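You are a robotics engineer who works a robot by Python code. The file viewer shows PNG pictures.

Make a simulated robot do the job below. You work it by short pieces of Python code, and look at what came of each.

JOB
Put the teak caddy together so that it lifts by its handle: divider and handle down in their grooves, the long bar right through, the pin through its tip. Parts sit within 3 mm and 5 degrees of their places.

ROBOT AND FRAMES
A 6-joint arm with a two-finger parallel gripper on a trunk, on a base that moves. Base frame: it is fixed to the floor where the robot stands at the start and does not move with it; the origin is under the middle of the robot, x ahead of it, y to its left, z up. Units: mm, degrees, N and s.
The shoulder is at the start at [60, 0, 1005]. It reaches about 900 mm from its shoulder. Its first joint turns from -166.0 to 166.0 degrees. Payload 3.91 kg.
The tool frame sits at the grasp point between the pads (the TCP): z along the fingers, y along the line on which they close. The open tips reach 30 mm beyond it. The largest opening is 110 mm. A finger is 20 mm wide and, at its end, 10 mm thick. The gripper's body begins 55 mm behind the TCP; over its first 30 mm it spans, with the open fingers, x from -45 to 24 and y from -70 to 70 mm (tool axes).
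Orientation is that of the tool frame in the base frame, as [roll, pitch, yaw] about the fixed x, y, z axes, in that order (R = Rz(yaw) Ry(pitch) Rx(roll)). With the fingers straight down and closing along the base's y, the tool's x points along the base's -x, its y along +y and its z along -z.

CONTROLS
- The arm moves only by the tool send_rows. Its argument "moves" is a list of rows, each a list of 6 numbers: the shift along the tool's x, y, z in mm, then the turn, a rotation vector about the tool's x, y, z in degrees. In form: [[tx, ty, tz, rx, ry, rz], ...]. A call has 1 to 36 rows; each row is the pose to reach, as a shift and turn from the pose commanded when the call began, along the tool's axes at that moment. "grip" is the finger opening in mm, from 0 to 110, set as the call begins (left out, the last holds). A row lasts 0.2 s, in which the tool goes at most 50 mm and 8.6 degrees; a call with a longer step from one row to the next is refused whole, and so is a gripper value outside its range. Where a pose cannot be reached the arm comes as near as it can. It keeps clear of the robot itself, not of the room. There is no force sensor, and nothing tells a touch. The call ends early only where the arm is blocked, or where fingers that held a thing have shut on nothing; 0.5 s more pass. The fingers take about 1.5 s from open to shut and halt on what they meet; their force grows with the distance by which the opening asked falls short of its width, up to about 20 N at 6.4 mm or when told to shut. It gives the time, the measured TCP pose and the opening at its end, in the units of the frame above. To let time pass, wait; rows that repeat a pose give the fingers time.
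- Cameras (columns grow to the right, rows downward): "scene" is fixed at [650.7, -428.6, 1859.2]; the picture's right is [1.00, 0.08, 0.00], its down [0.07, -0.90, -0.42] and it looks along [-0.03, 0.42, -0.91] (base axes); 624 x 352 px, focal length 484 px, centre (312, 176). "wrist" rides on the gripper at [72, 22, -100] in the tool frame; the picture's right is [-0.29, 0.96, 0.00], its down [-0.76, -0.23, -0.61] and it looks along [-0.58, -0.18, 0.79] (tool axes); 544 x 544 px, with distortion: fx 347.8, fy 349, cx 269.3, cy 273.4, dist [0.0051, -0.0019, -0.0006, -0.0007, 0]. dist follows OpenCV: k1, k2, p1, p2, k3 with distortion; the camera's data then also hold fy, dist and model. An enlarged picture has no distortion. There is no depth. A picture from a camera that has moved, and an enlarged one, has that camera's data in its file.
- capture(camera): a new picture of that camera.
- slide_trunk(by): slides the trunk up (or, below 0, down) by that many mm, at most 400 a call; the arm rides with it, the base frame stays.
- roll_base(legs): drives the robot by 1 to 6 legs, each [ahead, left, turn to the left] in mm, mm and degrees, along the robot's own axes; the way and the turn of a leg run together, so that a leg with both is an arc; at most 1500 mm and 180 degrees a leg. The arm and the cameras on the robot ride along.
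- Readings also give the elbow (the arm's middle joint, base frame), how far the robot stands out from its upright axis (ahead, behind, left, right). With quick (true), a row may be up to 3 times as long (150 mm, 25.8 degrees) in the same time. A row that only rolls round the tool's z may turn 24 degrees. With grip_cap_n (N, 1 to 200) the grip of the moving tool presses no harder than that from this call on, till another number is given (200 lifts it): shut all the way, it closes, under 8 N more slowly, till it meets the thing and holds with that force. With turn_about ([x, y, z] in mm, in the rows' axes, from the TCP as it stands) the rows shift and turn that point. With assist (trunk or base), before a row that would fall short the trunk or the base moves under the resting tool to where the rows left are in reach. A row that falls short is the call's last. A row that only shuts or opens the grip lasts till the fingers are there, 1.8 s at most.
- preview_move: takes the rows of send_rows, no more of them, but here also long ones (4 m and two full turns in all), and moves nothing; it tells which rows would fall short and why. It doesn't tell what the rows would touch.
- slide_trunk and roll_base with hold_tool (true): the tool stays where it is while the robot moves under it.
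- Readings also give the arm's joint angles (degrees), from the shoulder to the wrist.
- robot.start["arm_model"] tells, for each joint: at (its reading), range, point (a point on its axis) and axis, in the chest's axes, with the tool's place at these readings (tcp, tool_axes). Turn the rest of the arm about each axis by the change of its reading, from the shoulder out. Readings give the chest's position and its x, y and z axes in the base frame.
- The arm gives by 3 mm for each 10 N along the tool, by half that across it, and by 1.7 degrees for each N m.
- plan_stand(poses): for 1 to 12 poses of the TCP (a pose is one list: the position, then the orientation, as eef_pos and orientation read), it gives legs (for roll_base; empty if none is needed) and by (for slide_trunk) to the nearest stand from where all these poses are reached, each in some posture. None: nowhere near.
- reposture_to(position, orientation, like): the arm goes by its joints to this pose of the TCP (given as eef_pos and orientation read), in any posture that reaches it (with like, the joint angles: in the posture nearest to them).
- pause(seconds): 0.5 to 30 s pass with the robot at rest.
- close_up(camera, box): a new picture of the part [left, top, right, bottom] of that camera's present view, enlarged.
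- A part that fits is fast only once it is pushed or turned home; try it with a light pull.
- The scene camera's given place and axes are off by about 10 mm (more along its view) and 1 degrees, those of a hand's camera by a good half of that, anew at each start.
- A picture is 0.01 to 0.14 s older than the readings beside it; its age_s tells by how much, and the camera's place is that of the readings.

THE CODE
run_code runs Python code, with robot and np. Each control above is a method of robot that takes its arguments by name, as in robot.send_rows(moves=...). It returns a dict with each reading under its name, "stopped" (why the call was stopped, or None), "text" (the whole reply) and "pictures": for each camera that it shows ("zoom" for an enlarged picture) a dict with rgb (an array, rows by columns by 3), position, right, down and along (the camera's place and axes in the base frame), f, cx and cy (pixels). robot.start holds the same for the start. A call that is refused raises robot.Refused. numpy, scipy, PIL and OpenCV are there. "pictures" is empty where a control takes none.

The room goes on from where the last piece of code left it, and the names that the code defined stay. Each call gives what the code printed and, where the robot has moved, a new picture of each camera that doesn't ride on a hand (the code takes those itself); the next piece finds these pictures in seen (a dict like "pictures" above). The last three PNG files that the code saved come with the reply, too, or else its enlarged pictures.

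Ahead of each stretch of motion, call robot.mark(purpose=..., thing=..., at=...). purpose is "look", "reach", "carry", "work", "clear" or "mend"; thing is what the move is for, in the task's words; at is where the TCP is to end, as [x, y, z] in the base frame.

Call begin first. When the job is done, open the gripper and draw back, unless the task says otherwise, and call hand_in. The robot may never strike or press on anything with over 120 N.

Request:
begin()

```text
The code runs in /workdir/runs/start0.
clock: 0.0
eef_pos: [261.6, -194.4, 1181.7]
orientation: [-180.0, 0.0, 179.9]
opening: 110.1
joint angles: [44.0, -4.3, 0.0, 85.4, 0.0, 98.9, -44.0]
elbow: [18.2, 39.6, 1365.6]
trunk travel left (down, up): [-445.0, 145.0]
robot x, y, heading: [-0.2, 1.3, -0.1]
stands out: [315.0, 296.0, 296.0, 296.0]
chest position: [0.9, -0.6, 1004.7]
chest axes: [[1.0, 0.0, 0.0], [0.0, 1.0, -0.0002], [0.0, 0.0002, 1.0]]
at 0 s; pictures: scene
```

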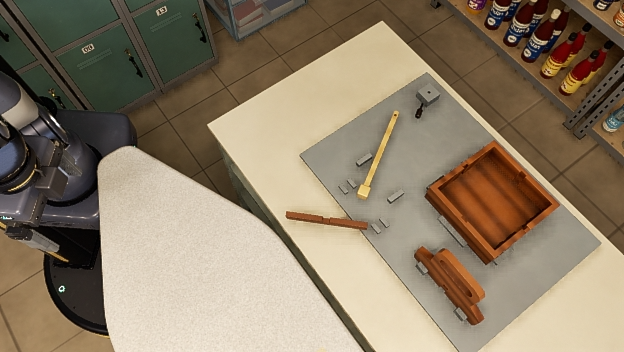

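```python
from PIL import Image
import json
s=robot.start
print({k:v for k,v in s.items() if k not in('pictures','text')})
p=s['pictures']['scene']
print({k:v for k,v in p.items() if k!='rgb'})
r=robot.close_up(camera='scene',box=[270,50,620,350])
z=r['pictures']['zoom']; print({k:v for k,v in z.items() if k!='rgb'}, z['rgb'].shape)
Image.fromarray(z['rgb']).save('a.png')
r=robot.capture(camera='wrist')
z=r['pictures']['wrist']; print({k:v for k,v in z.items() if k!='rgb'}, z['rgb'].shape)
Image.fromarray(z['rgb']).save('b.png')
```

```text
{'stopped': None, 'clock': 0.0, 'eef_pos': [261.6, -194.4, 1181.7], 'orientation': [-180.0, 0.0, 179.9], 'opening': 110.1, 'joint angles': [44.0, -4.3, 0.0, 85.4, 0.0, 98.9, -44.0], 'elbow': [18.2, 39.6, 1365.6], 'trunk travel left (down, up)': [-445.0, 145.0], 'robot x, y, heading': [-0.2, 1.3, -0.1], 'stands out': [315.0, 296.0, 296.0, 296.0], 'chest position': [0.9, -0.6, 1004.7], 'chest axes': [[1.0, 0.0, 0.0], [0.0, 1.0, -0.0002], [0.0, 0.0002, 1.0]], 'arm_model': {'at': [43.97, -4.32, 0.0, 85.45, 0.0, 98.88, -43.97], 'range': [[-164.0, 164.0], [-84.0, 118.0], [0.0, 0.0], [2.0, 152.0], [-164.0, 164.0], [-115.0, 115.0], [-172.0, 172.0]], 'point': [[60.0, -0.2, -165.5], [60.0, -0.2, 0.2], [54.1, 5.5, 109.0], [18.8, 39.5, 360.9], [98.6, -37.4, 347.8], [261.0, -194.2, 383.0], [261.0, -194.2, 313.0]], 'axis': [[0.0, 0.0002, -1.0], [0.6943, 0.7197, 0.0001], [0.0, 0.0, 0.0], [0.6943, 0.7197, 0.0001], [0.7111, -0.686, 0.1541], [0.6943, 0.7197, 0.0001], [-0.0001, 0.0002, -1.0]], 'slides': [False, False, False, False, False, False, False], 'tcp': [261.0, -194.1, 178.0], 'tool_axes': [[-1.0, 0.0, 0.0001], [0.0, 1.0, 0.0002], [-0.0001, 0.0002, -1.0]]}}
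{'position': array([ 650.7, -428.6, 1859.2]), 'right': array([0.997 , 0.0777, 0.    ]), 'down': array([ 0.0704, -0.9041, -0.4216]), 'along': array([-0.0327,  0.4203, -0.9068]), 'f': 483.6, 'cx': 312.0, 'cy': 176.0, 'age_s': 0.091}
{'position': array([ 650.7, -428.6, 1859.2]), 'right': array([0.997 , 0.0777, 0.    ]), 'down': array([ 0.0704, -0.9041, -0.4216]), 'along': array([-0.0327,  0.4203, -0.9068]), 'f': 567.4, 'cx': 257.9, 'cy': 147.8, 'age_s': 0.091} (352, 624, 3)
{'position': array([ 188.5, -172.5, 1284.4]), 'right': array([2.906e-01, 9.569e-01, 3.000e-04]), 'down': array([ 0.7598, -0.231 ,  0.6077]), 'along': array([ 0.5814, -0.1764, -0.7942]), 'f': 347.8, 'cx': 269.3, 'cy': 273.4, 'fy': 349.0, 'dist': array([ 0.0051, -0.0019, -0.0006, -0.0007,  0.    ]), 'model': 'radial', 'age_s': 0.031} (544, 544, 3)
at 0 s; pictures: a.png, b.png
```

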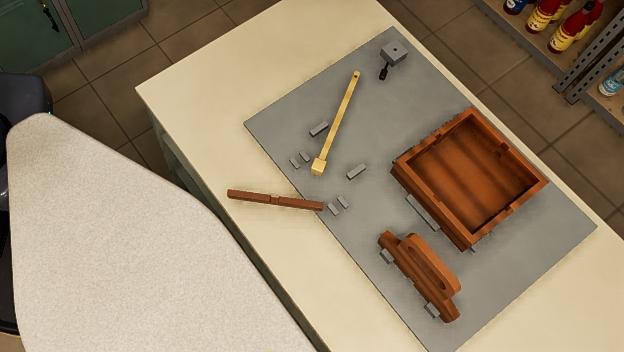

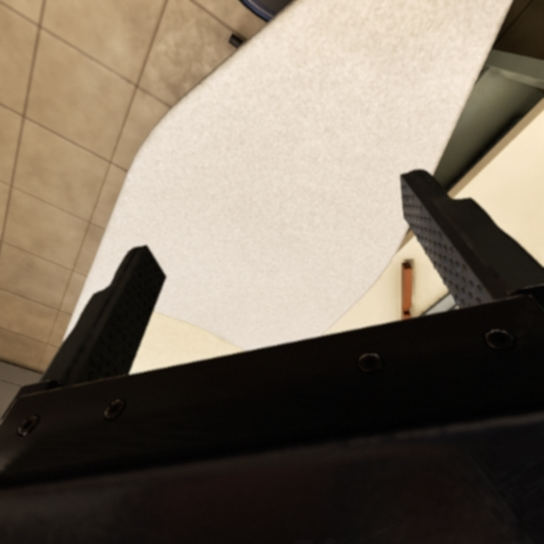

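```python
Z={}
def zoom(name,box,cam='scene',sc=2):
    r=robot.close_up(camera=cam,box=box)
    z=r['pictures']['zoom']; Z[name]=z
    im=Image.fromarray(z['rgb']); im=im.resize((int(im.width*sc),int(im.height*sc)),Image.LANCZOS); im.save(name+'.png')
    print(name,z['f'],z['cx'],z['cy'],z['rgb'].shape)
    return z
zoom('caddy',[385,135,610,275]);
zoom('handle',[375,240,530,330]);
zoom('div',[275,160,425,245]);
```

```text
caddy 1215.8 -154.4 103.1 (352, 624, 3)
handle 1891.2 -237.5 -250.3 (352, 624, 3)
div 2002.5 154.6 66.3 (352, 624, 3)
at 0 s; pictures: caddy.png, handle.png, div.png
```

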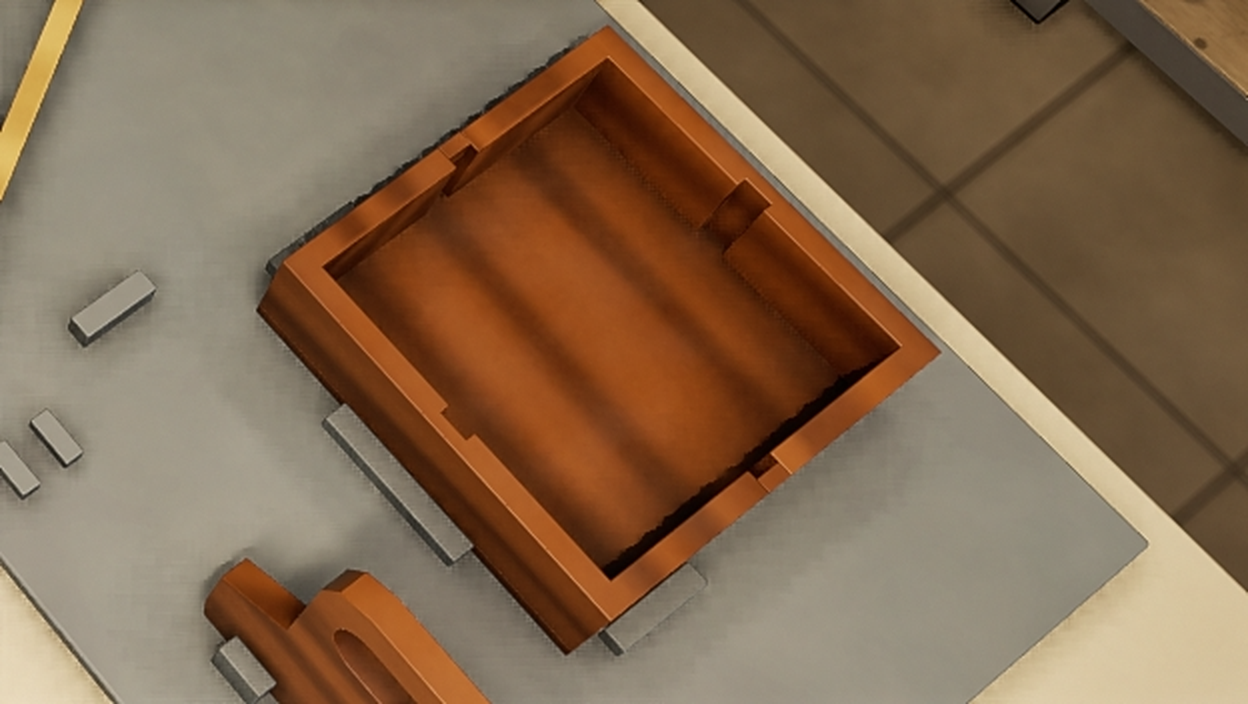

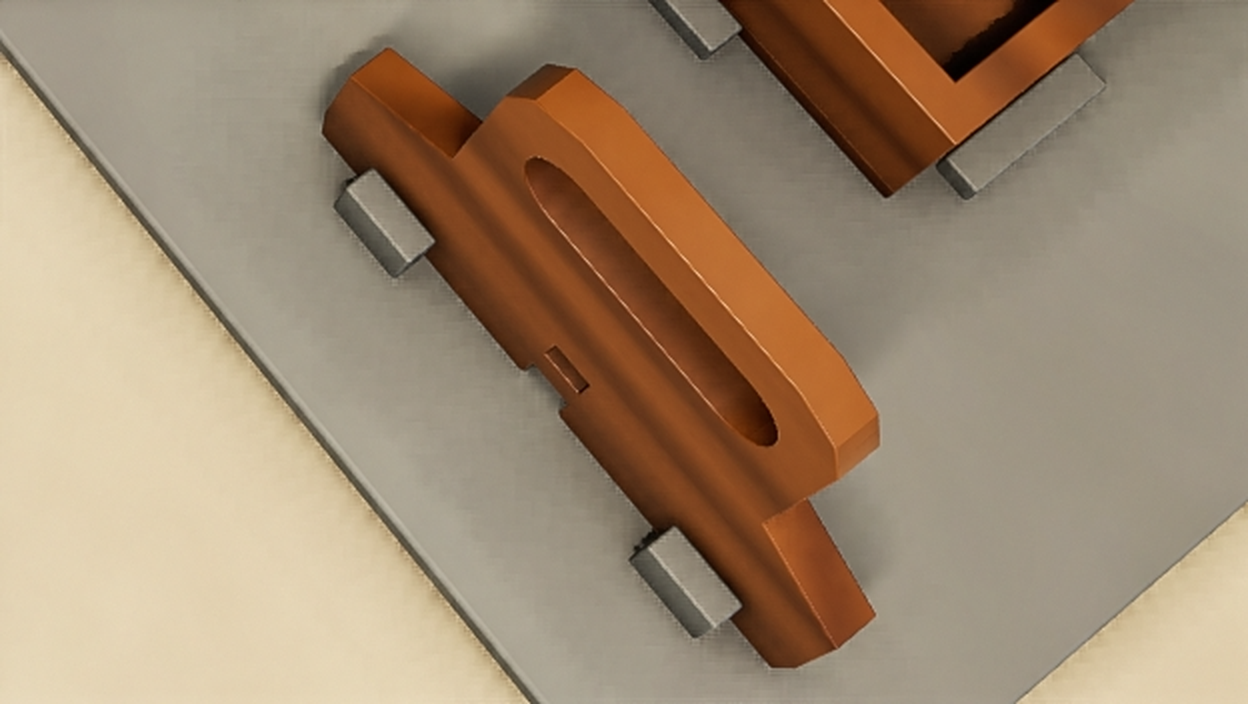

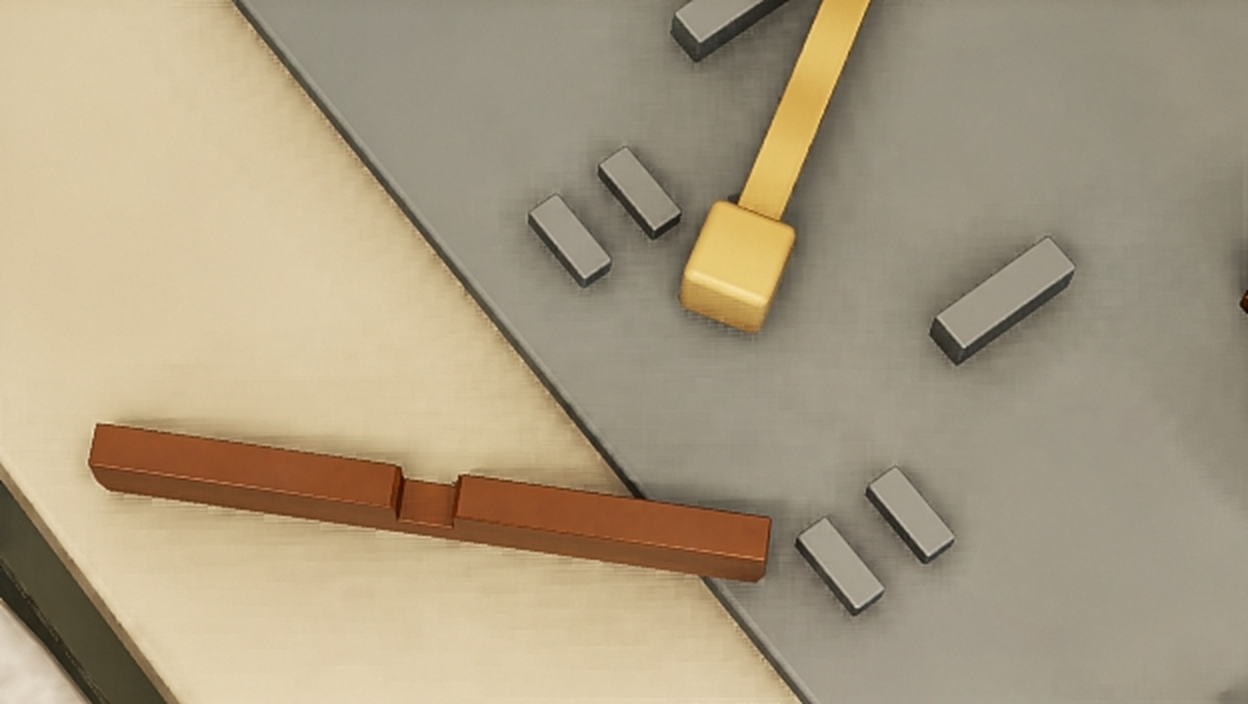

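```python
zoom('pin',[375,72,479,131]);
zoom('bar',[300,100,490,207]);
zoom('g1',[420,135,524,194]);
```

```text
pin 2884.9 -374.1 620.5 (352, 624, 3)
bar 1588.1 39.4 249.9 (352, 624, 3)
g1 2884.9 -642.6 244.6 (352, 624, 3)
at 0 s; pictures: pin.png, bar.png, g1.png
```

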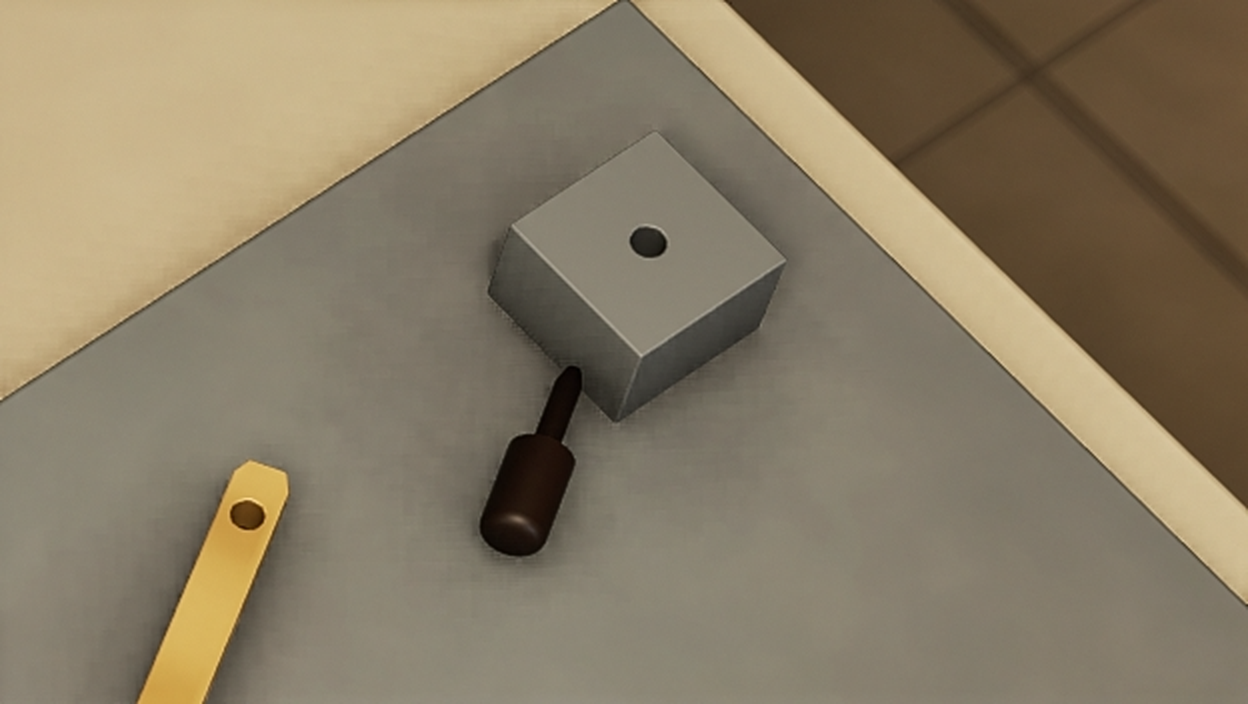

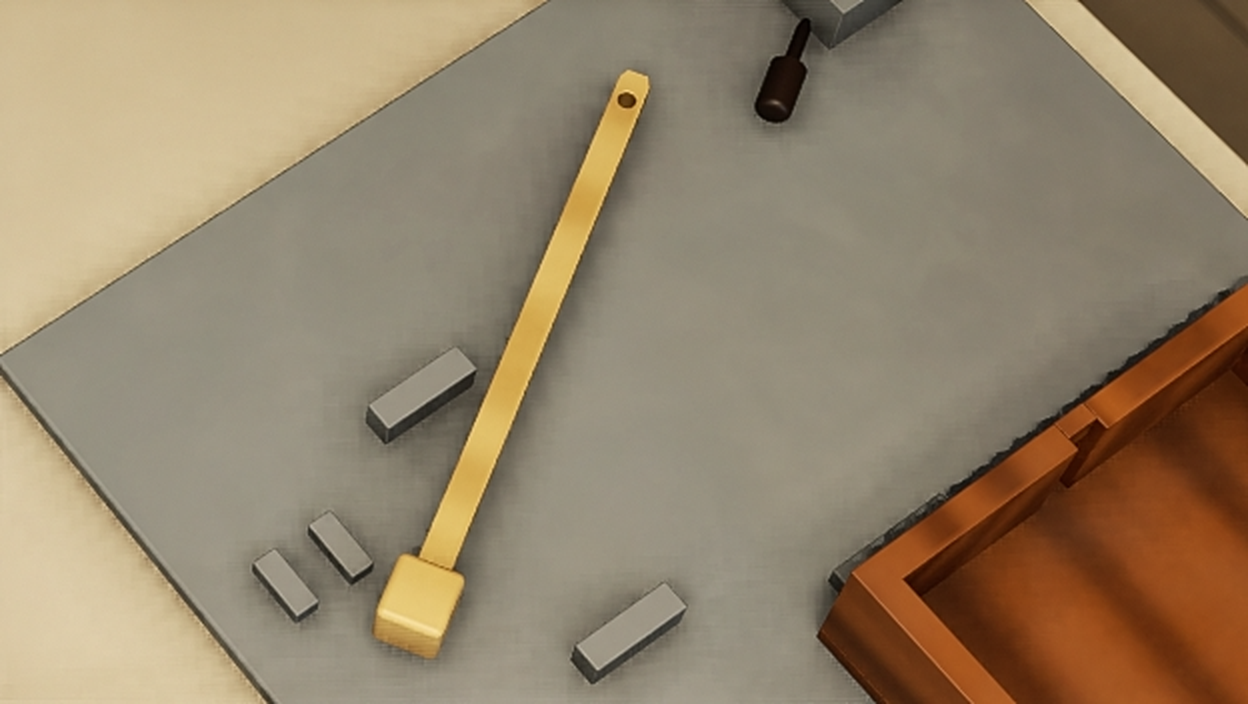

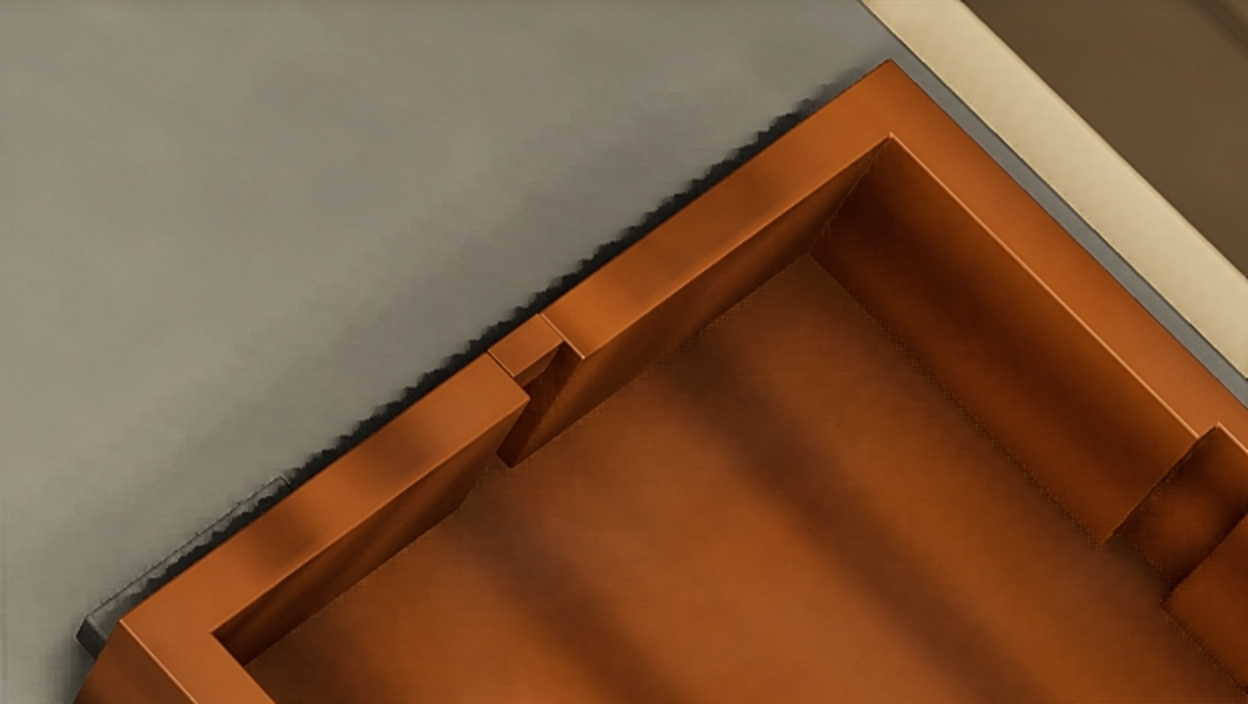

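```python
zoom('g2',[470,207,574,266]);
zoom('div2',[275,190,379,249]);
zoom('all',[0,0,624,352]);
```

```text
g2 2884.9 -940.9 -184.9 (352, 624, 3)
div2 2884.9 222.5 -83.5 (352, 624, 3)
all 483.6 312.0 176.0 (352, 624, 3)
at 0 s; pictures: g2.png, div2.png, all.png
```

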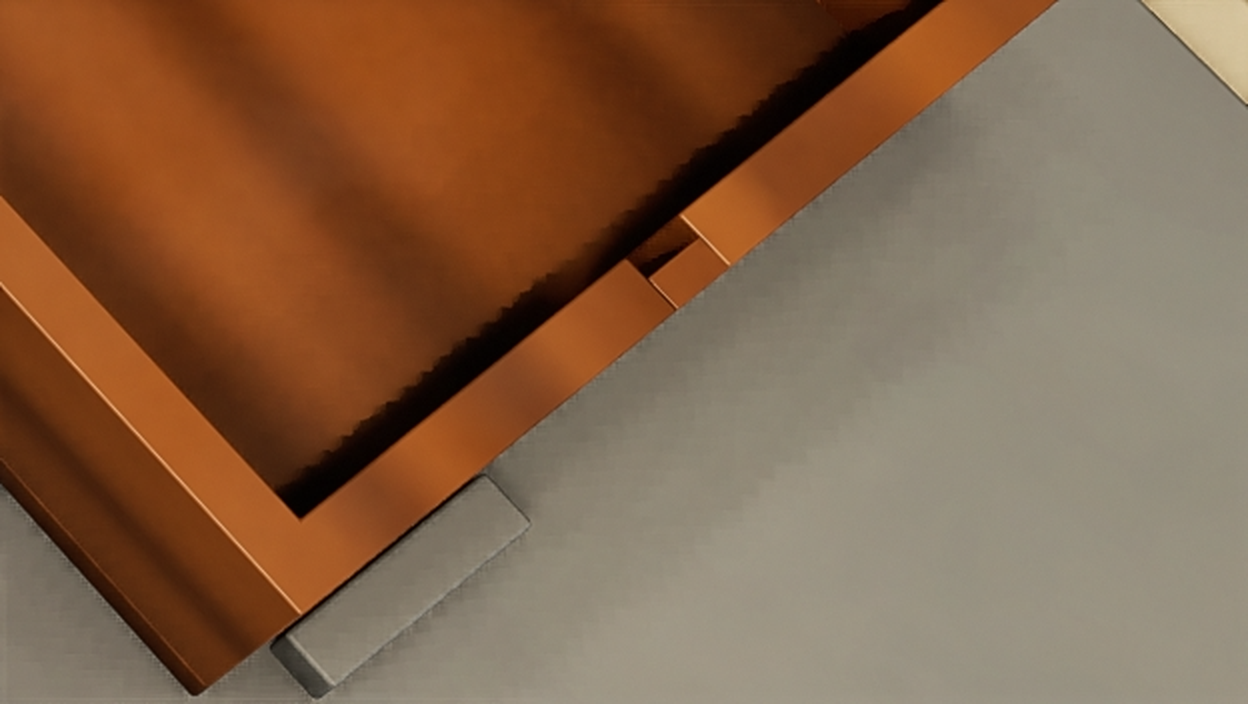

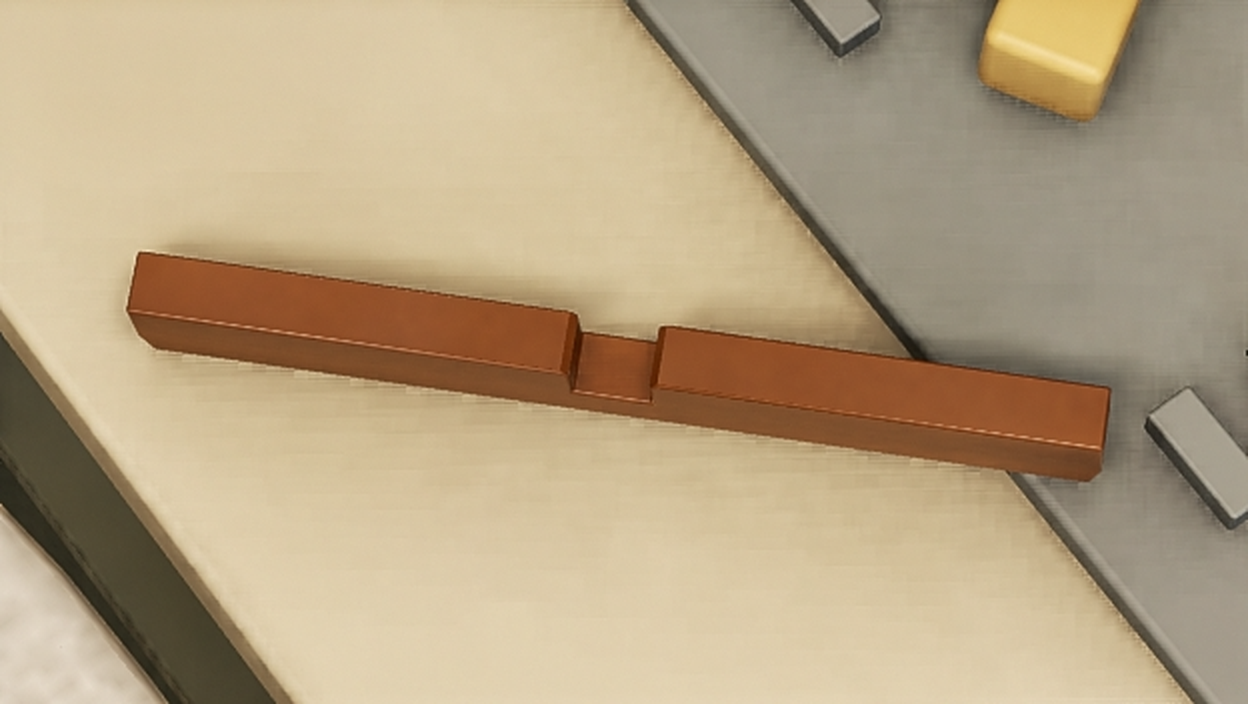

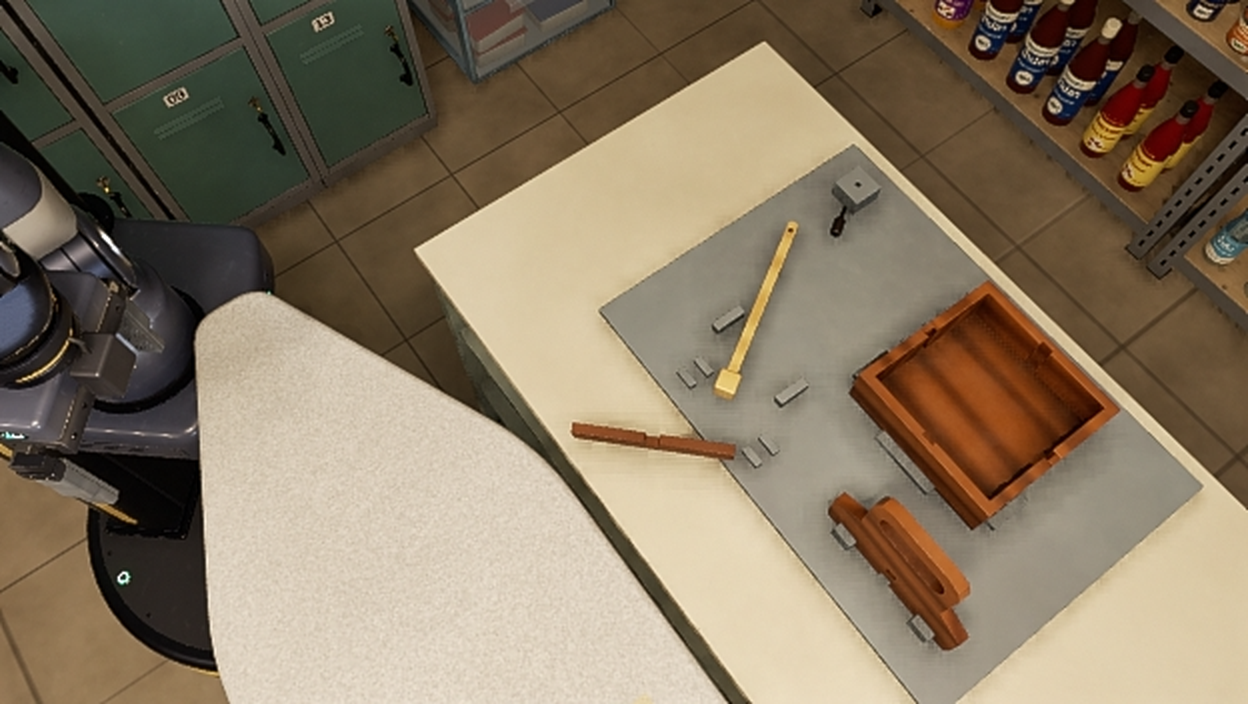

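```python
zoom('w1',[360,230,470,340],cam='wrist');
zoom('w2',[370,0,544,260],cam='wrist');
print({k:v for k,v in Z['w1'].items() if k!='rgb'})
```

```text
w1 1720.4 -448.8 214.5 (544, 544, 3)
w2 732.5 -35.5 571.7 (544, 544, 3)
{'position': array([ 188.5, -172.5, 1284.4]), 'right': array([2.906e-01, 9.569e-01, 3.000e-04]), 'down': array([ 0.7598, -0.231 ,  0.6077]), 'along': array([ 0.5814, -0.1764, -0.7942]), 'f': 1720.4, 'cx': -448.8, 'cy': 214.5, 'age_s': 0.031}
at 0 s; pictures: w1.png, w2.png
```

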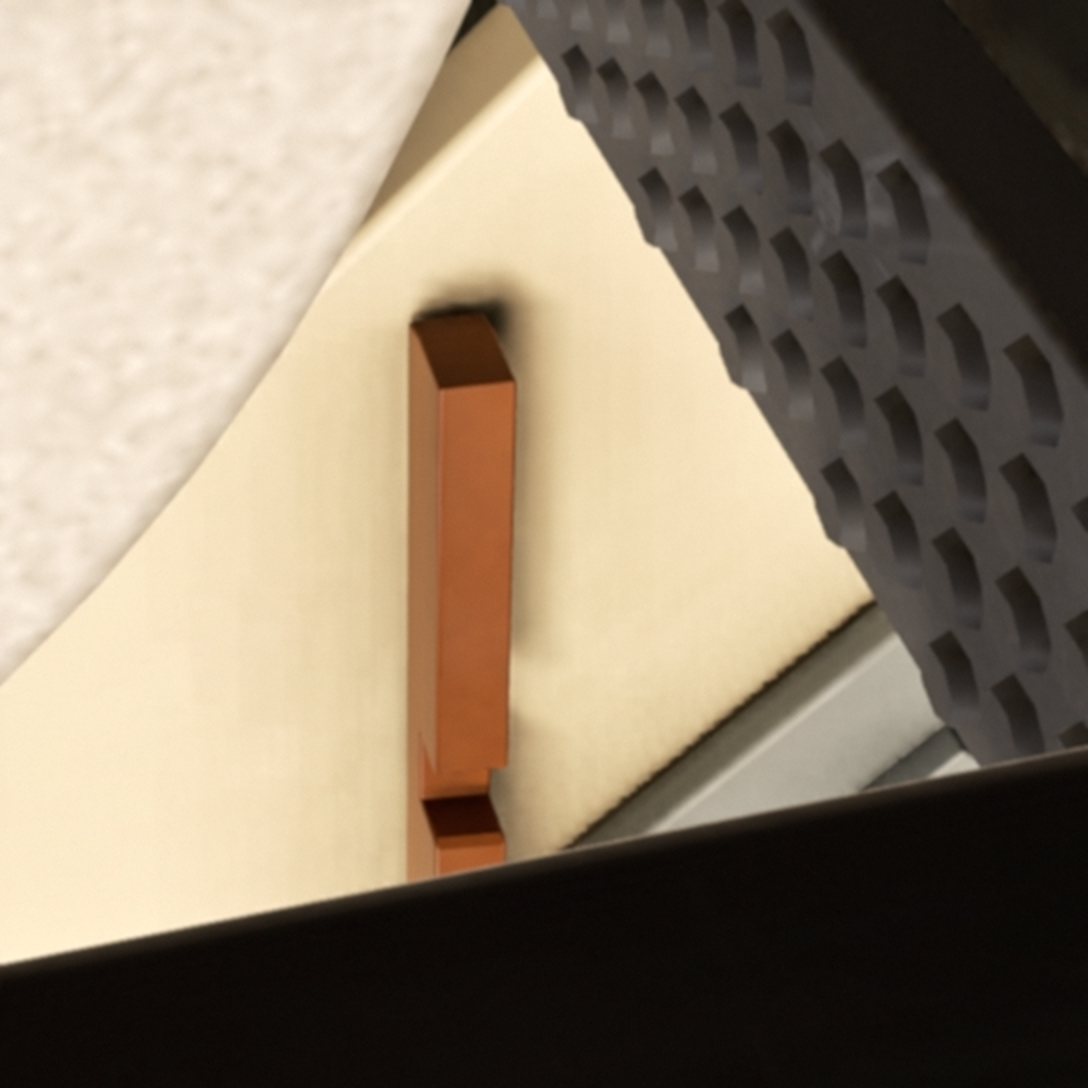

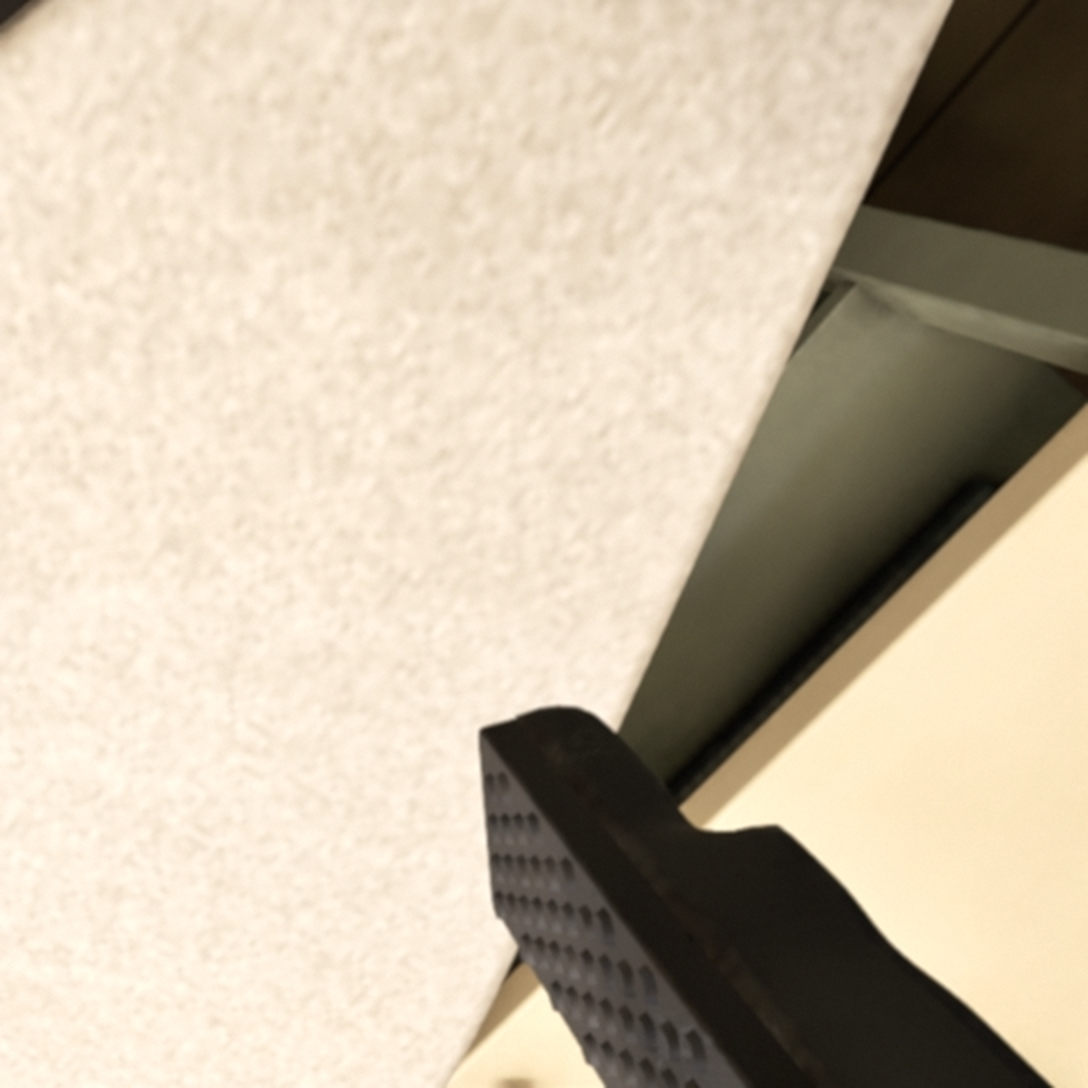

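```python
np.set_printoptions(precision=1,suppress=True,linewidth=150)
def ray(z,u,v,sc=2):
    if isinstance(z,str): z=Z[z]
    d=z['along']+z['right']*((u/sc-z['cx'])/z['f'])+z['down']*((v/sc-z['cy'])/z.get('fy',z['f']))
    return np.array(z['position'],float),d/np.linalg.norm(d)
def tri(*rays):
    A=np.zeros((3,3));b=np.zeros(3)
    for o,d in rays:
        M=np.eye(3)-np.outer(d,d);A+=M;b+=M@o
    p=np.linalg.solve(A,b)
    return p,[round(float(np.linalg.norm(np.cross(p-o,d))),1) for o,d in rays]
def onz(z,u,v,h,sc=2):
    o,d=ray(z,u,v,sc);return o+d*(h-o[2])/d[2]
print(tri(ray('w1',441,388),ray('div2',128,310)))
print(tri(ray('w1',515,380),ray('div2',139,252)))
print(tri(ray('w1',437,772),ray('div2',560,372)))
print(tri(ray('w1',506,767),ray('div2',569,312)))
print(tri(ray('w1',440,848),ray('div2',658,386)))
```

```text
(array([562.9, -63. , 847.2]), [1.1, 1.1])
(array([563.8, -51.9, 848.2]), [1.2, 1.2])
(array([643.9, -70. , 850.9]), [0.9, 0.9])
(array([644.8, -58.8, 852.3]), [1.1, 1.1])
(array([662.2, -71.1, 851.2]), [0.6, 0.6])
at 0 s; pictures: none, as the robot has not moved
```

```python
def vert(z,top,bot,hb):
    # bottom pt at height hb -> height of top
    p=onz(z,*bot,hb); o,d=ray(z,*top)
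    q,e=tri((o,d),(p,np.array([0,0,1.])))
    return p,q,e
print('div', tri(ray('w1',411,325),ray('div2',141,336)))
T=820
for n,uv in dict(tc1=(415,249),tc2=(765,42),tedge=(748,703),tedge2=(1247,512),m1=(599,312),m2=(854,145),m3=(1203,486),m4=(918,703)).items(): print(n,onz('all',*uv,T))
M=825
print('caddy near',vert('caddy',(611,619),(567,655),M))
print('caddy left',vert('caddy',(284,261),(257,311),M))
print('block',vert('pin',(641,356),(617,421),M))
print('block',vert('pin',(512,226),(488,292),M))
for h in (880,890):
  c=[onz('caddy',*uv,h) for uv in [(284,261),(609,26),(941,353),(611,619)]]
  print(h,c,[np.linalg.norm(c[i]-c[i-1]) for i in range(4)])
print('bar',onz('bar',627,100,M+10),onz('bar',421,593,M+25))
print('pin',onz('pin',573,367,M+5),onz('pin',512,530,M+8))
print('handle',onz('handle',322,130,M+5),onz('handle',775,667,M))
print('div',onz('div2',134,281,848),onz('div2',1106,418,855))
for uv in [(250,292),(197,330),(545,455),(725,703),(228,703)]: print('iron',onz('all',*uv,900))
```

```text
div (array([564.2, -61.8, 828.9]), [1.6, 1.6])
tc1 [342.5 174.  820. ]
tc2 [772.  542.9 820. ]
tedge [ 769.  -328.4  820. ]
tedge2 [1311.7  -87.2  820. ]
m1 [579.  103.9 820. ]
m2 [891.6 376.1 820. ]
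m3 [1268.6  -60.9  820. ]
m4 [ 940.9 -315.   820. ]
caddy near (array([1007.2, -133. ,  825. ]), array([1007. , -132.8,  881.5]), [0.3, 0.3])
caddy left (array([876.9,  18. , 825. ]), array([876.8,  18. , 882.1]), [0.1, 0.1])
block (array([886.6, 264. , 825. ]), array([886.5, 264.1, 849.4]), [0.1, 0.1])
block (array([859.8, 294.6, 825. ]), array([860. , 294.6, 849.5]), [0.2, 0.2])
880 [array([877.2,  19. , 880. ]), array([1029.2,  149.2,  880. ]), array([1159.1,   -2.5,  880. ]), array([1007.4, -132.1,  880. ])] [np.float64(199.5001620834941), np.float64(200.08719354148613), np.float64(199.72390006836622), np.float64(199.5205510139801)]
890 [array([874.9,  14.4, 890. ]), array([1025.3,  143.3,  890. ]), array([1153.9,   -6.9,  890. ]), array([1003.7, -135.2,  890. ])] [np.float64(197.4627829772492), np.float64(198.04381942443663), np.float64(197.68423605623005), np.float64(197.48296368744843)]
bar [807.3 228.2 835. ] [735.   12.9 850. ]
pin [876.5 273.5 830. ] [862.4 230.1 833. ]
handle [ 849.9 -127.4  830. ] [ 968.4 -262.2  825. ]
div [563.6 -56.3 848. ] [744.5 -71.6 855. ]
iron [190.4  57.6 900. ]
iron [143.5   6.1 900. ]
iron [ 543.2 -108.4  900. ]
iron [ 738.5 -337.8  900. ]
iron [ 274.8 -373.9  900. ]
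at 0 s; pictures: none, as the robot has not moved
```

```python
th=np.radians(40.5); U=np.array([np.cos(th),np.sin(th),0]); V=np.array([-np.sin(th),np.cos(th),0])
def uv(p): return np.array([p@U,p@V,p[2]])
for n,q in dict(shelf1=(1135,255),shelf2=(1158,276),shelf3=(870,16),shelf4=(1247,345),lock1=(437,122),lock2=(325,188),lock3=(250,228),crate=(476,84),crate2=(612,8),crate3=(412,8)).items():
    p=onz('all',*q,0);print(n,p,uv(p))
zoom('w3',[0,0,544,544],cam='wrist');
zoom('s3',[0,60,280,352]);
zoom('w4',[150,0,350,150],cam='wrist');
print(robot.plan_stand(poses=[[1018,8,900,180,0,180+40.5]]))
```

```text
shelf1 [1698.   758.6    0. ] [1783.8 -525.9    0. ]
shelf2 [1740.7  708.3    0. ] [1783.6 -591.9    0. ]
shelf3 [1131.  1415.4    0. ] [1779.3  341.8    0. ]
shelf4 [1903.5  552.5    0. ] [1806.2 -816.1    0. ]
lock1 [  92.4 1001.2    0. ] [720.5 701.3   0. ]
lock2 [-134.7  794.6    0. ] [413.7 691.7   0. ]
lock3 [-280.8  675.     0. ] [224.8 695.6   0. ]
crate [ 168.8 1122.2    0. ] [857.1 743.7   0. ]
crate2 [ 478.5 1391.4    0. ] [1267.5  747.3    0. ]
crate3 [ -28.  1351.9    0. ] [ 856.8 1046.2    0. ]
w3 348.5 268.7 272.9 (544, 544, 3)
s3 582.9 376.1 139.8 (352, 624, 3)
w4 947.4 324.1 749.3 (544, 544, 3)
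{'stopped': None, 'text': 'legs: [[1200.0, 525.0, 0.0]]\nby: 100.0', 'legs': [[1200.0, 525.0, 0.0]], 'by': 100.0, 'pictures': {}}
at 0 s; pictures: scene, w3.png, s3.png, w4.png
```

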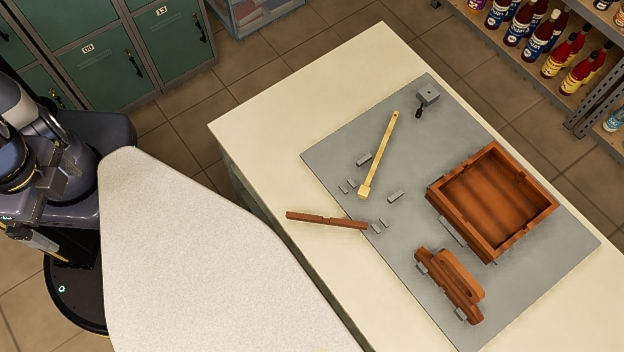

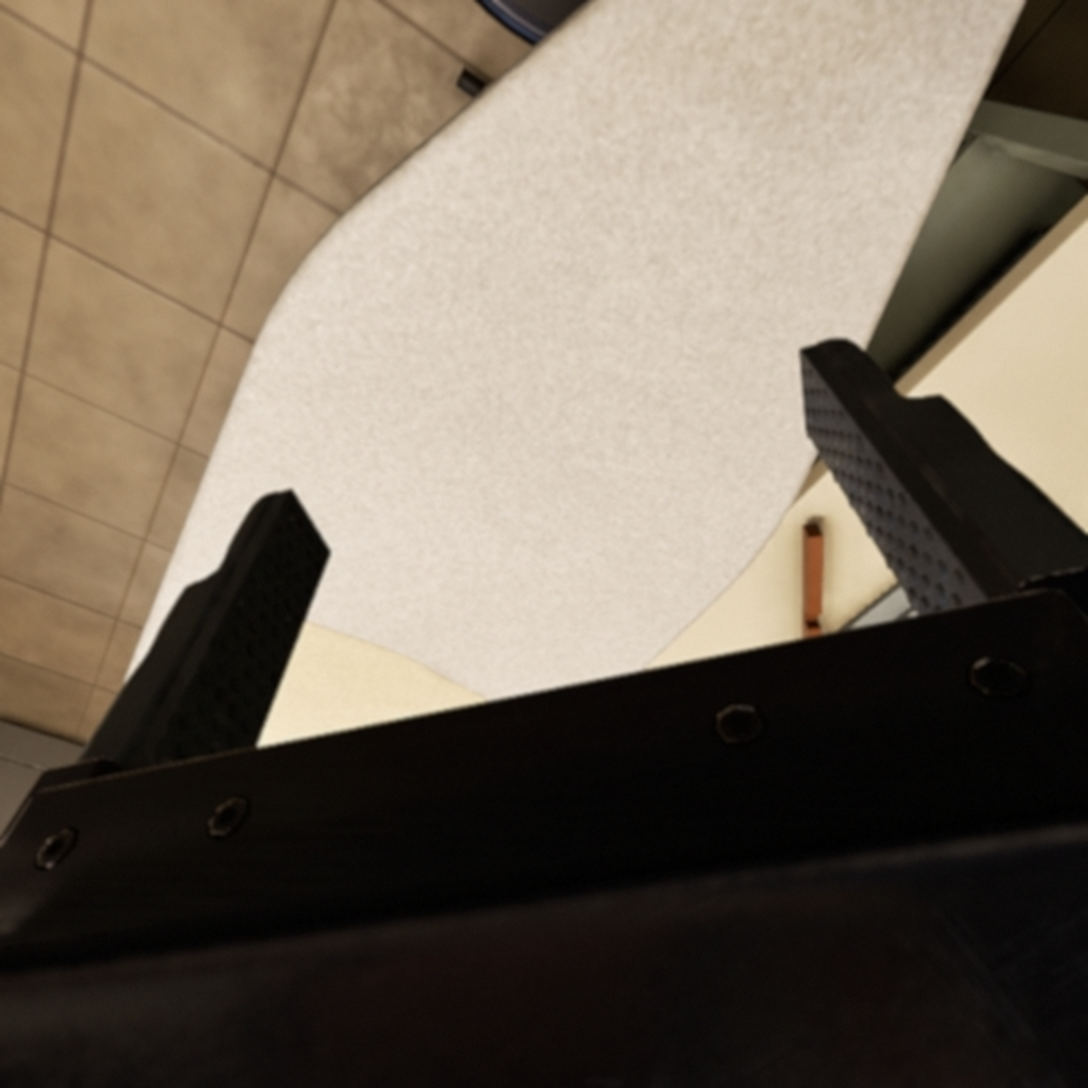

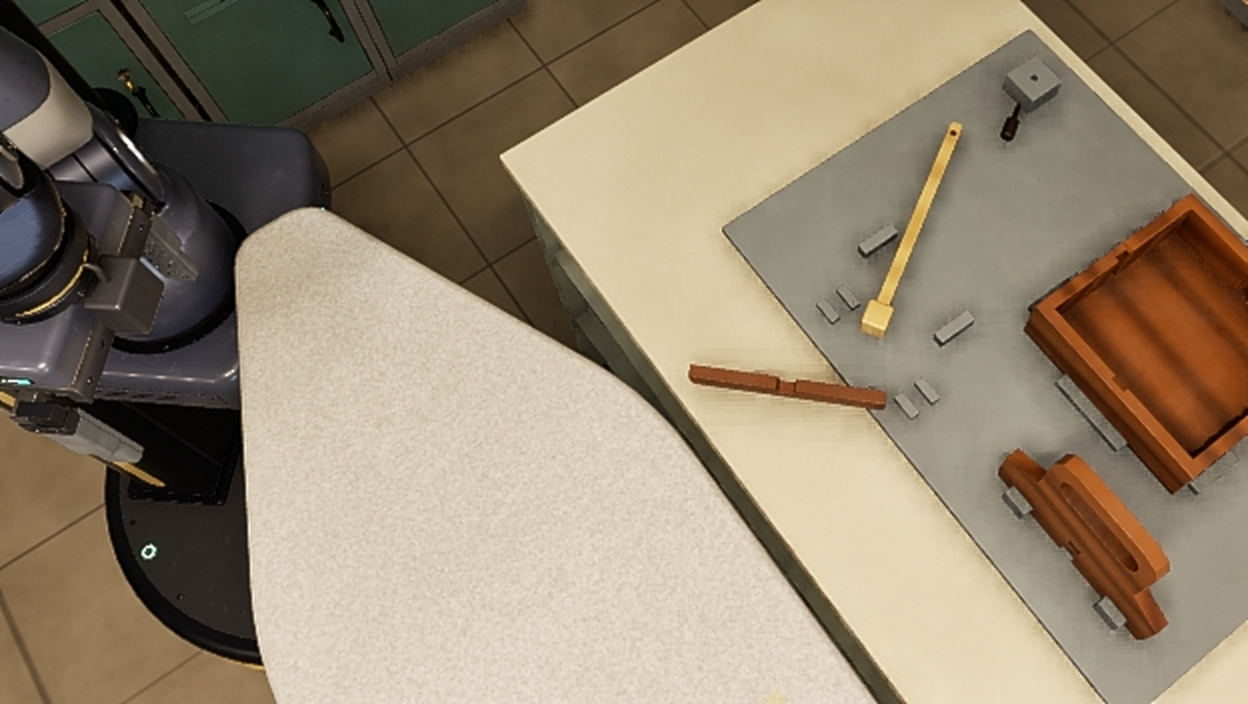

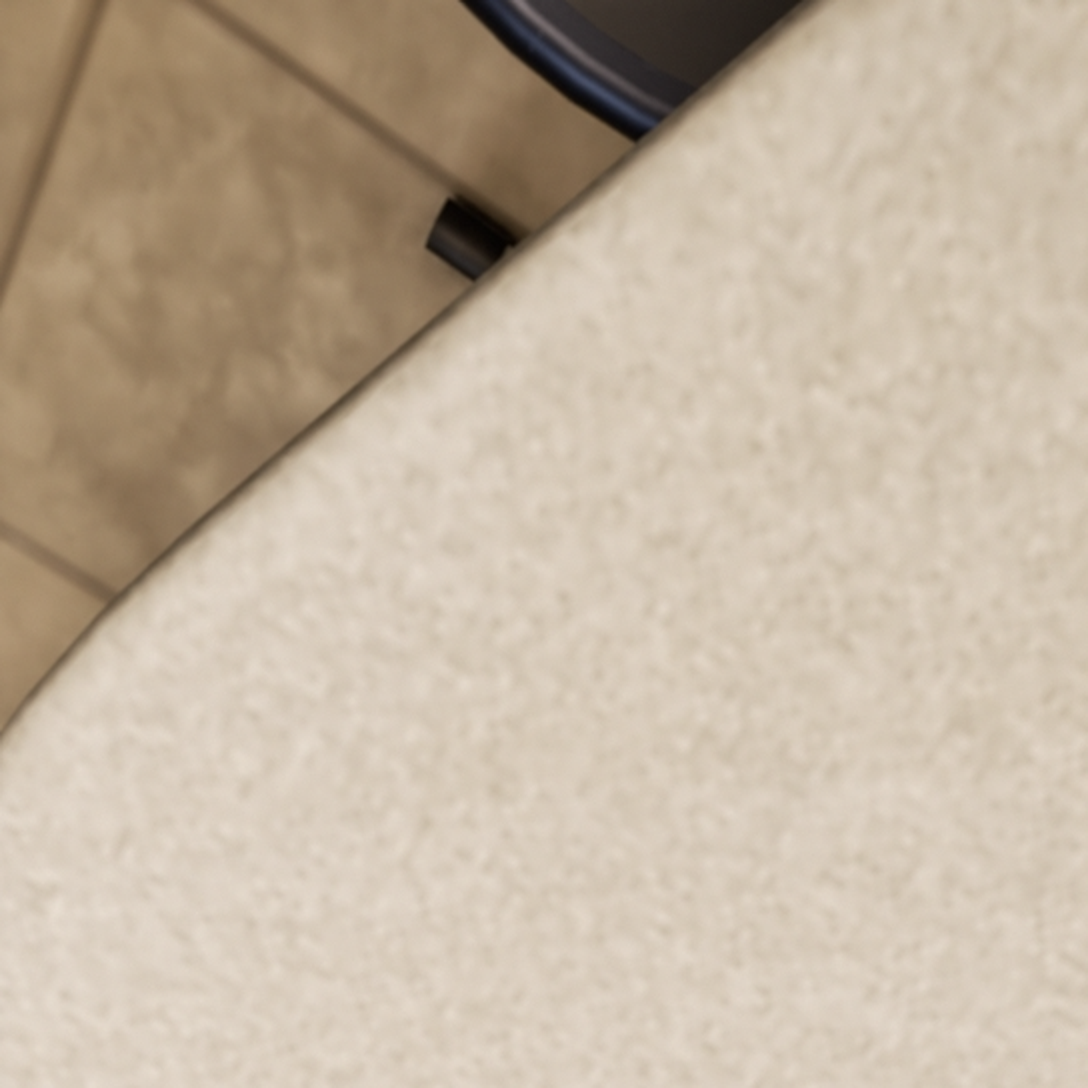

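```python
for h in (820,860,900,940,980,1020):
    a=[uv(onz('all',*q,h))[:2] for q in [(270,295),(400,368),(510,431),(560,478),(725,703)]]
    b=[uv(onz('w3',*q,h))[:2] for q in [(1025,2),(950,170),(872,340),(790,510),(750,565),(645,665)]]
    c=[uv(onz('all',*q,h))[:2] for q in [(197,335),(203,500),(210,620),(228,703)]]
    d=[uv(onz('w3',*q,h))[:2] for q in [(590,2),(470,105),(345,212),(275,302),(255,345),(190,510),(130,670)]]
    print(h);print(' sceneR',*a);print(' wristR',*b);print(' sceneL',*c);print(' wristL',*d)
zoom('s4',[40,90,190,200]);
print(robot.preview_move(moves=[[-350,130,250,0,0,0],[-370,130,325,0,0,4.8]])['text'])
```

```text
820
 sceneR [197.1 -42.2] [ 275.6 -219.7] [ 337.  -361.7] [ 351.6 -441.4] [ 352.6 -735.5]
 wristR [ 244.9 -111.8] [ 277.9 -184. ] [ 320.2 -280. ] [ 375.  -412.3] [ 387.5 -472.1] [ 388.4 -618.9]
 sceneL [101.5 -39.6] [  18.  -229.9] [ -33.2 -353. ] [ -54.8 -439. ]
 wristL [  52.3 -234.9] [  21.7 -309. ] [ -15.7 -399.1] [ -32.9 -475.2] [ -34.3 -511. ] [ -33.  -673.2] [ -28.7 -893.9]
860
 sceneR [197.9 -69.4] [ 273.3 -240.1] [ 332.4 -376.6] [ 346.4 -453.2] [ 347.4 -736. ]
 wristR [ 226.5 -124. ] [ 256.7 -190. ] [ 295.3 -277.8] [ 345.4 -398.6] [ 356.8 -453.3] [ 357.6 -587.4]
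 sceneL [105.9 -66.9] [  25.6 -249.8] [ -23.6 -368.3] [ -44.4 -450.9]
 wristL [  50.5 -236.5] [  22.5 -304.2] [ -11.7 -386.6] [ -27.4 -456.1] [ -28.7 -488.8] [ -27.5 -637.1] [ -23.5 -838.7]
900
 sceneR [198.6 -96.6] [ 271.  -260.4] [ 327.7 -391.5] [ 341.2 -465. ] [ 342.1 -736.5]
 wristR [ 208.1 -136.2] [ 235.4 -196. ] [ 270.5 -275.5] [ 315.8 -385. ] [ 326.2 -434.5] [ 326.9 -556. ]
 sceneL [110.3 -94.2] [  33.2 -269.8] [ -14.  -383.5] [ -33.9 -462.8]
 wristL [  48.7 -238.1] [  23.3 -299.5] [  -7.6 -374. ] [ -21.8 -437.1] [ -23.  -466.7] [ -21.9 -600.9] [ -18.4 -783.6]
940
 sceneR [ 199.3 -123.8] [ 268.8 -280.8] [ 323.1 -406.4] [ 336.  -476.8] [ 336.9 -737. ]
 wristR [ 189.7 -148.4] [ 214.2 -202. ] [ 245.6 -273.2] [ 286.2 -371.3] [ 295.5 -415.6] [ 296.1 -524.5]
 sceneL [ 114.8 -121.5] [  40.9 -289.7] [  -4.3 -398.7] [ -23.5 -474.7]
 wristL [  46.9 -239.7] [  24.2 -294.7] [  -3.6 -361.5] [ -16.3 -418. ] [ -17.4 -444.5] [ -16.4 -564.8] [ -13.2 -728.4]
980
 sceneR [ 200.1 -151. ] [ 266.5 -301.1] [ 318.5 -421.3] [ 330.8 -488.6] [ 331.7 -737.5]
 wristR [ 171.3 -160.6] [ 192.9 -208. ] [ 220.7 -270.9] [ 256.6 -357.6] [ 264.8 -396.8] [ 265.4 -493. ]
 sceneL [ 119.2 -148.8] [  48.5 -309.7] [   5.3 -413.9] [ -13.  -486.6]
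 wristL [  45.1 -241.4] [  25.  -289.9] [   0.5 -349. ] [ -10.8 -398.9] [ -11.7 -422.3] [ -10.8 -528.6] [  -8.  -673.3]
1020
 sceneR [ 200.8 -178.2] [ 264.2 -321.5] [ 313.8 -436.2] [ 325.6 -500.5] [ 326.4 -738. ]
 wristR [ 152.9 -172.8] [ 171.7 -214. ] [ 195.8 -268.7] [ 227. -344.] [ 234.1 -378. ] [ 234.6 -461.6]
 sceneL [ 123.6 -176.1] [  56.2 -329.7] [  14.9 -429.1] [  -2.6 -498.5]
 wristL [  43.3 -243. ] [  25.8 -285.2] [   4.5 -336.4] [  -5.3 -379.8] [  -6.1 -400.1] [  -5.3 -492.5] [  -2.9 -618.1]
s4 1547.4 942.4 275.2 (352, 624, 3)
every row is in reach
at 0 s; pictures: scene, s4.png
```

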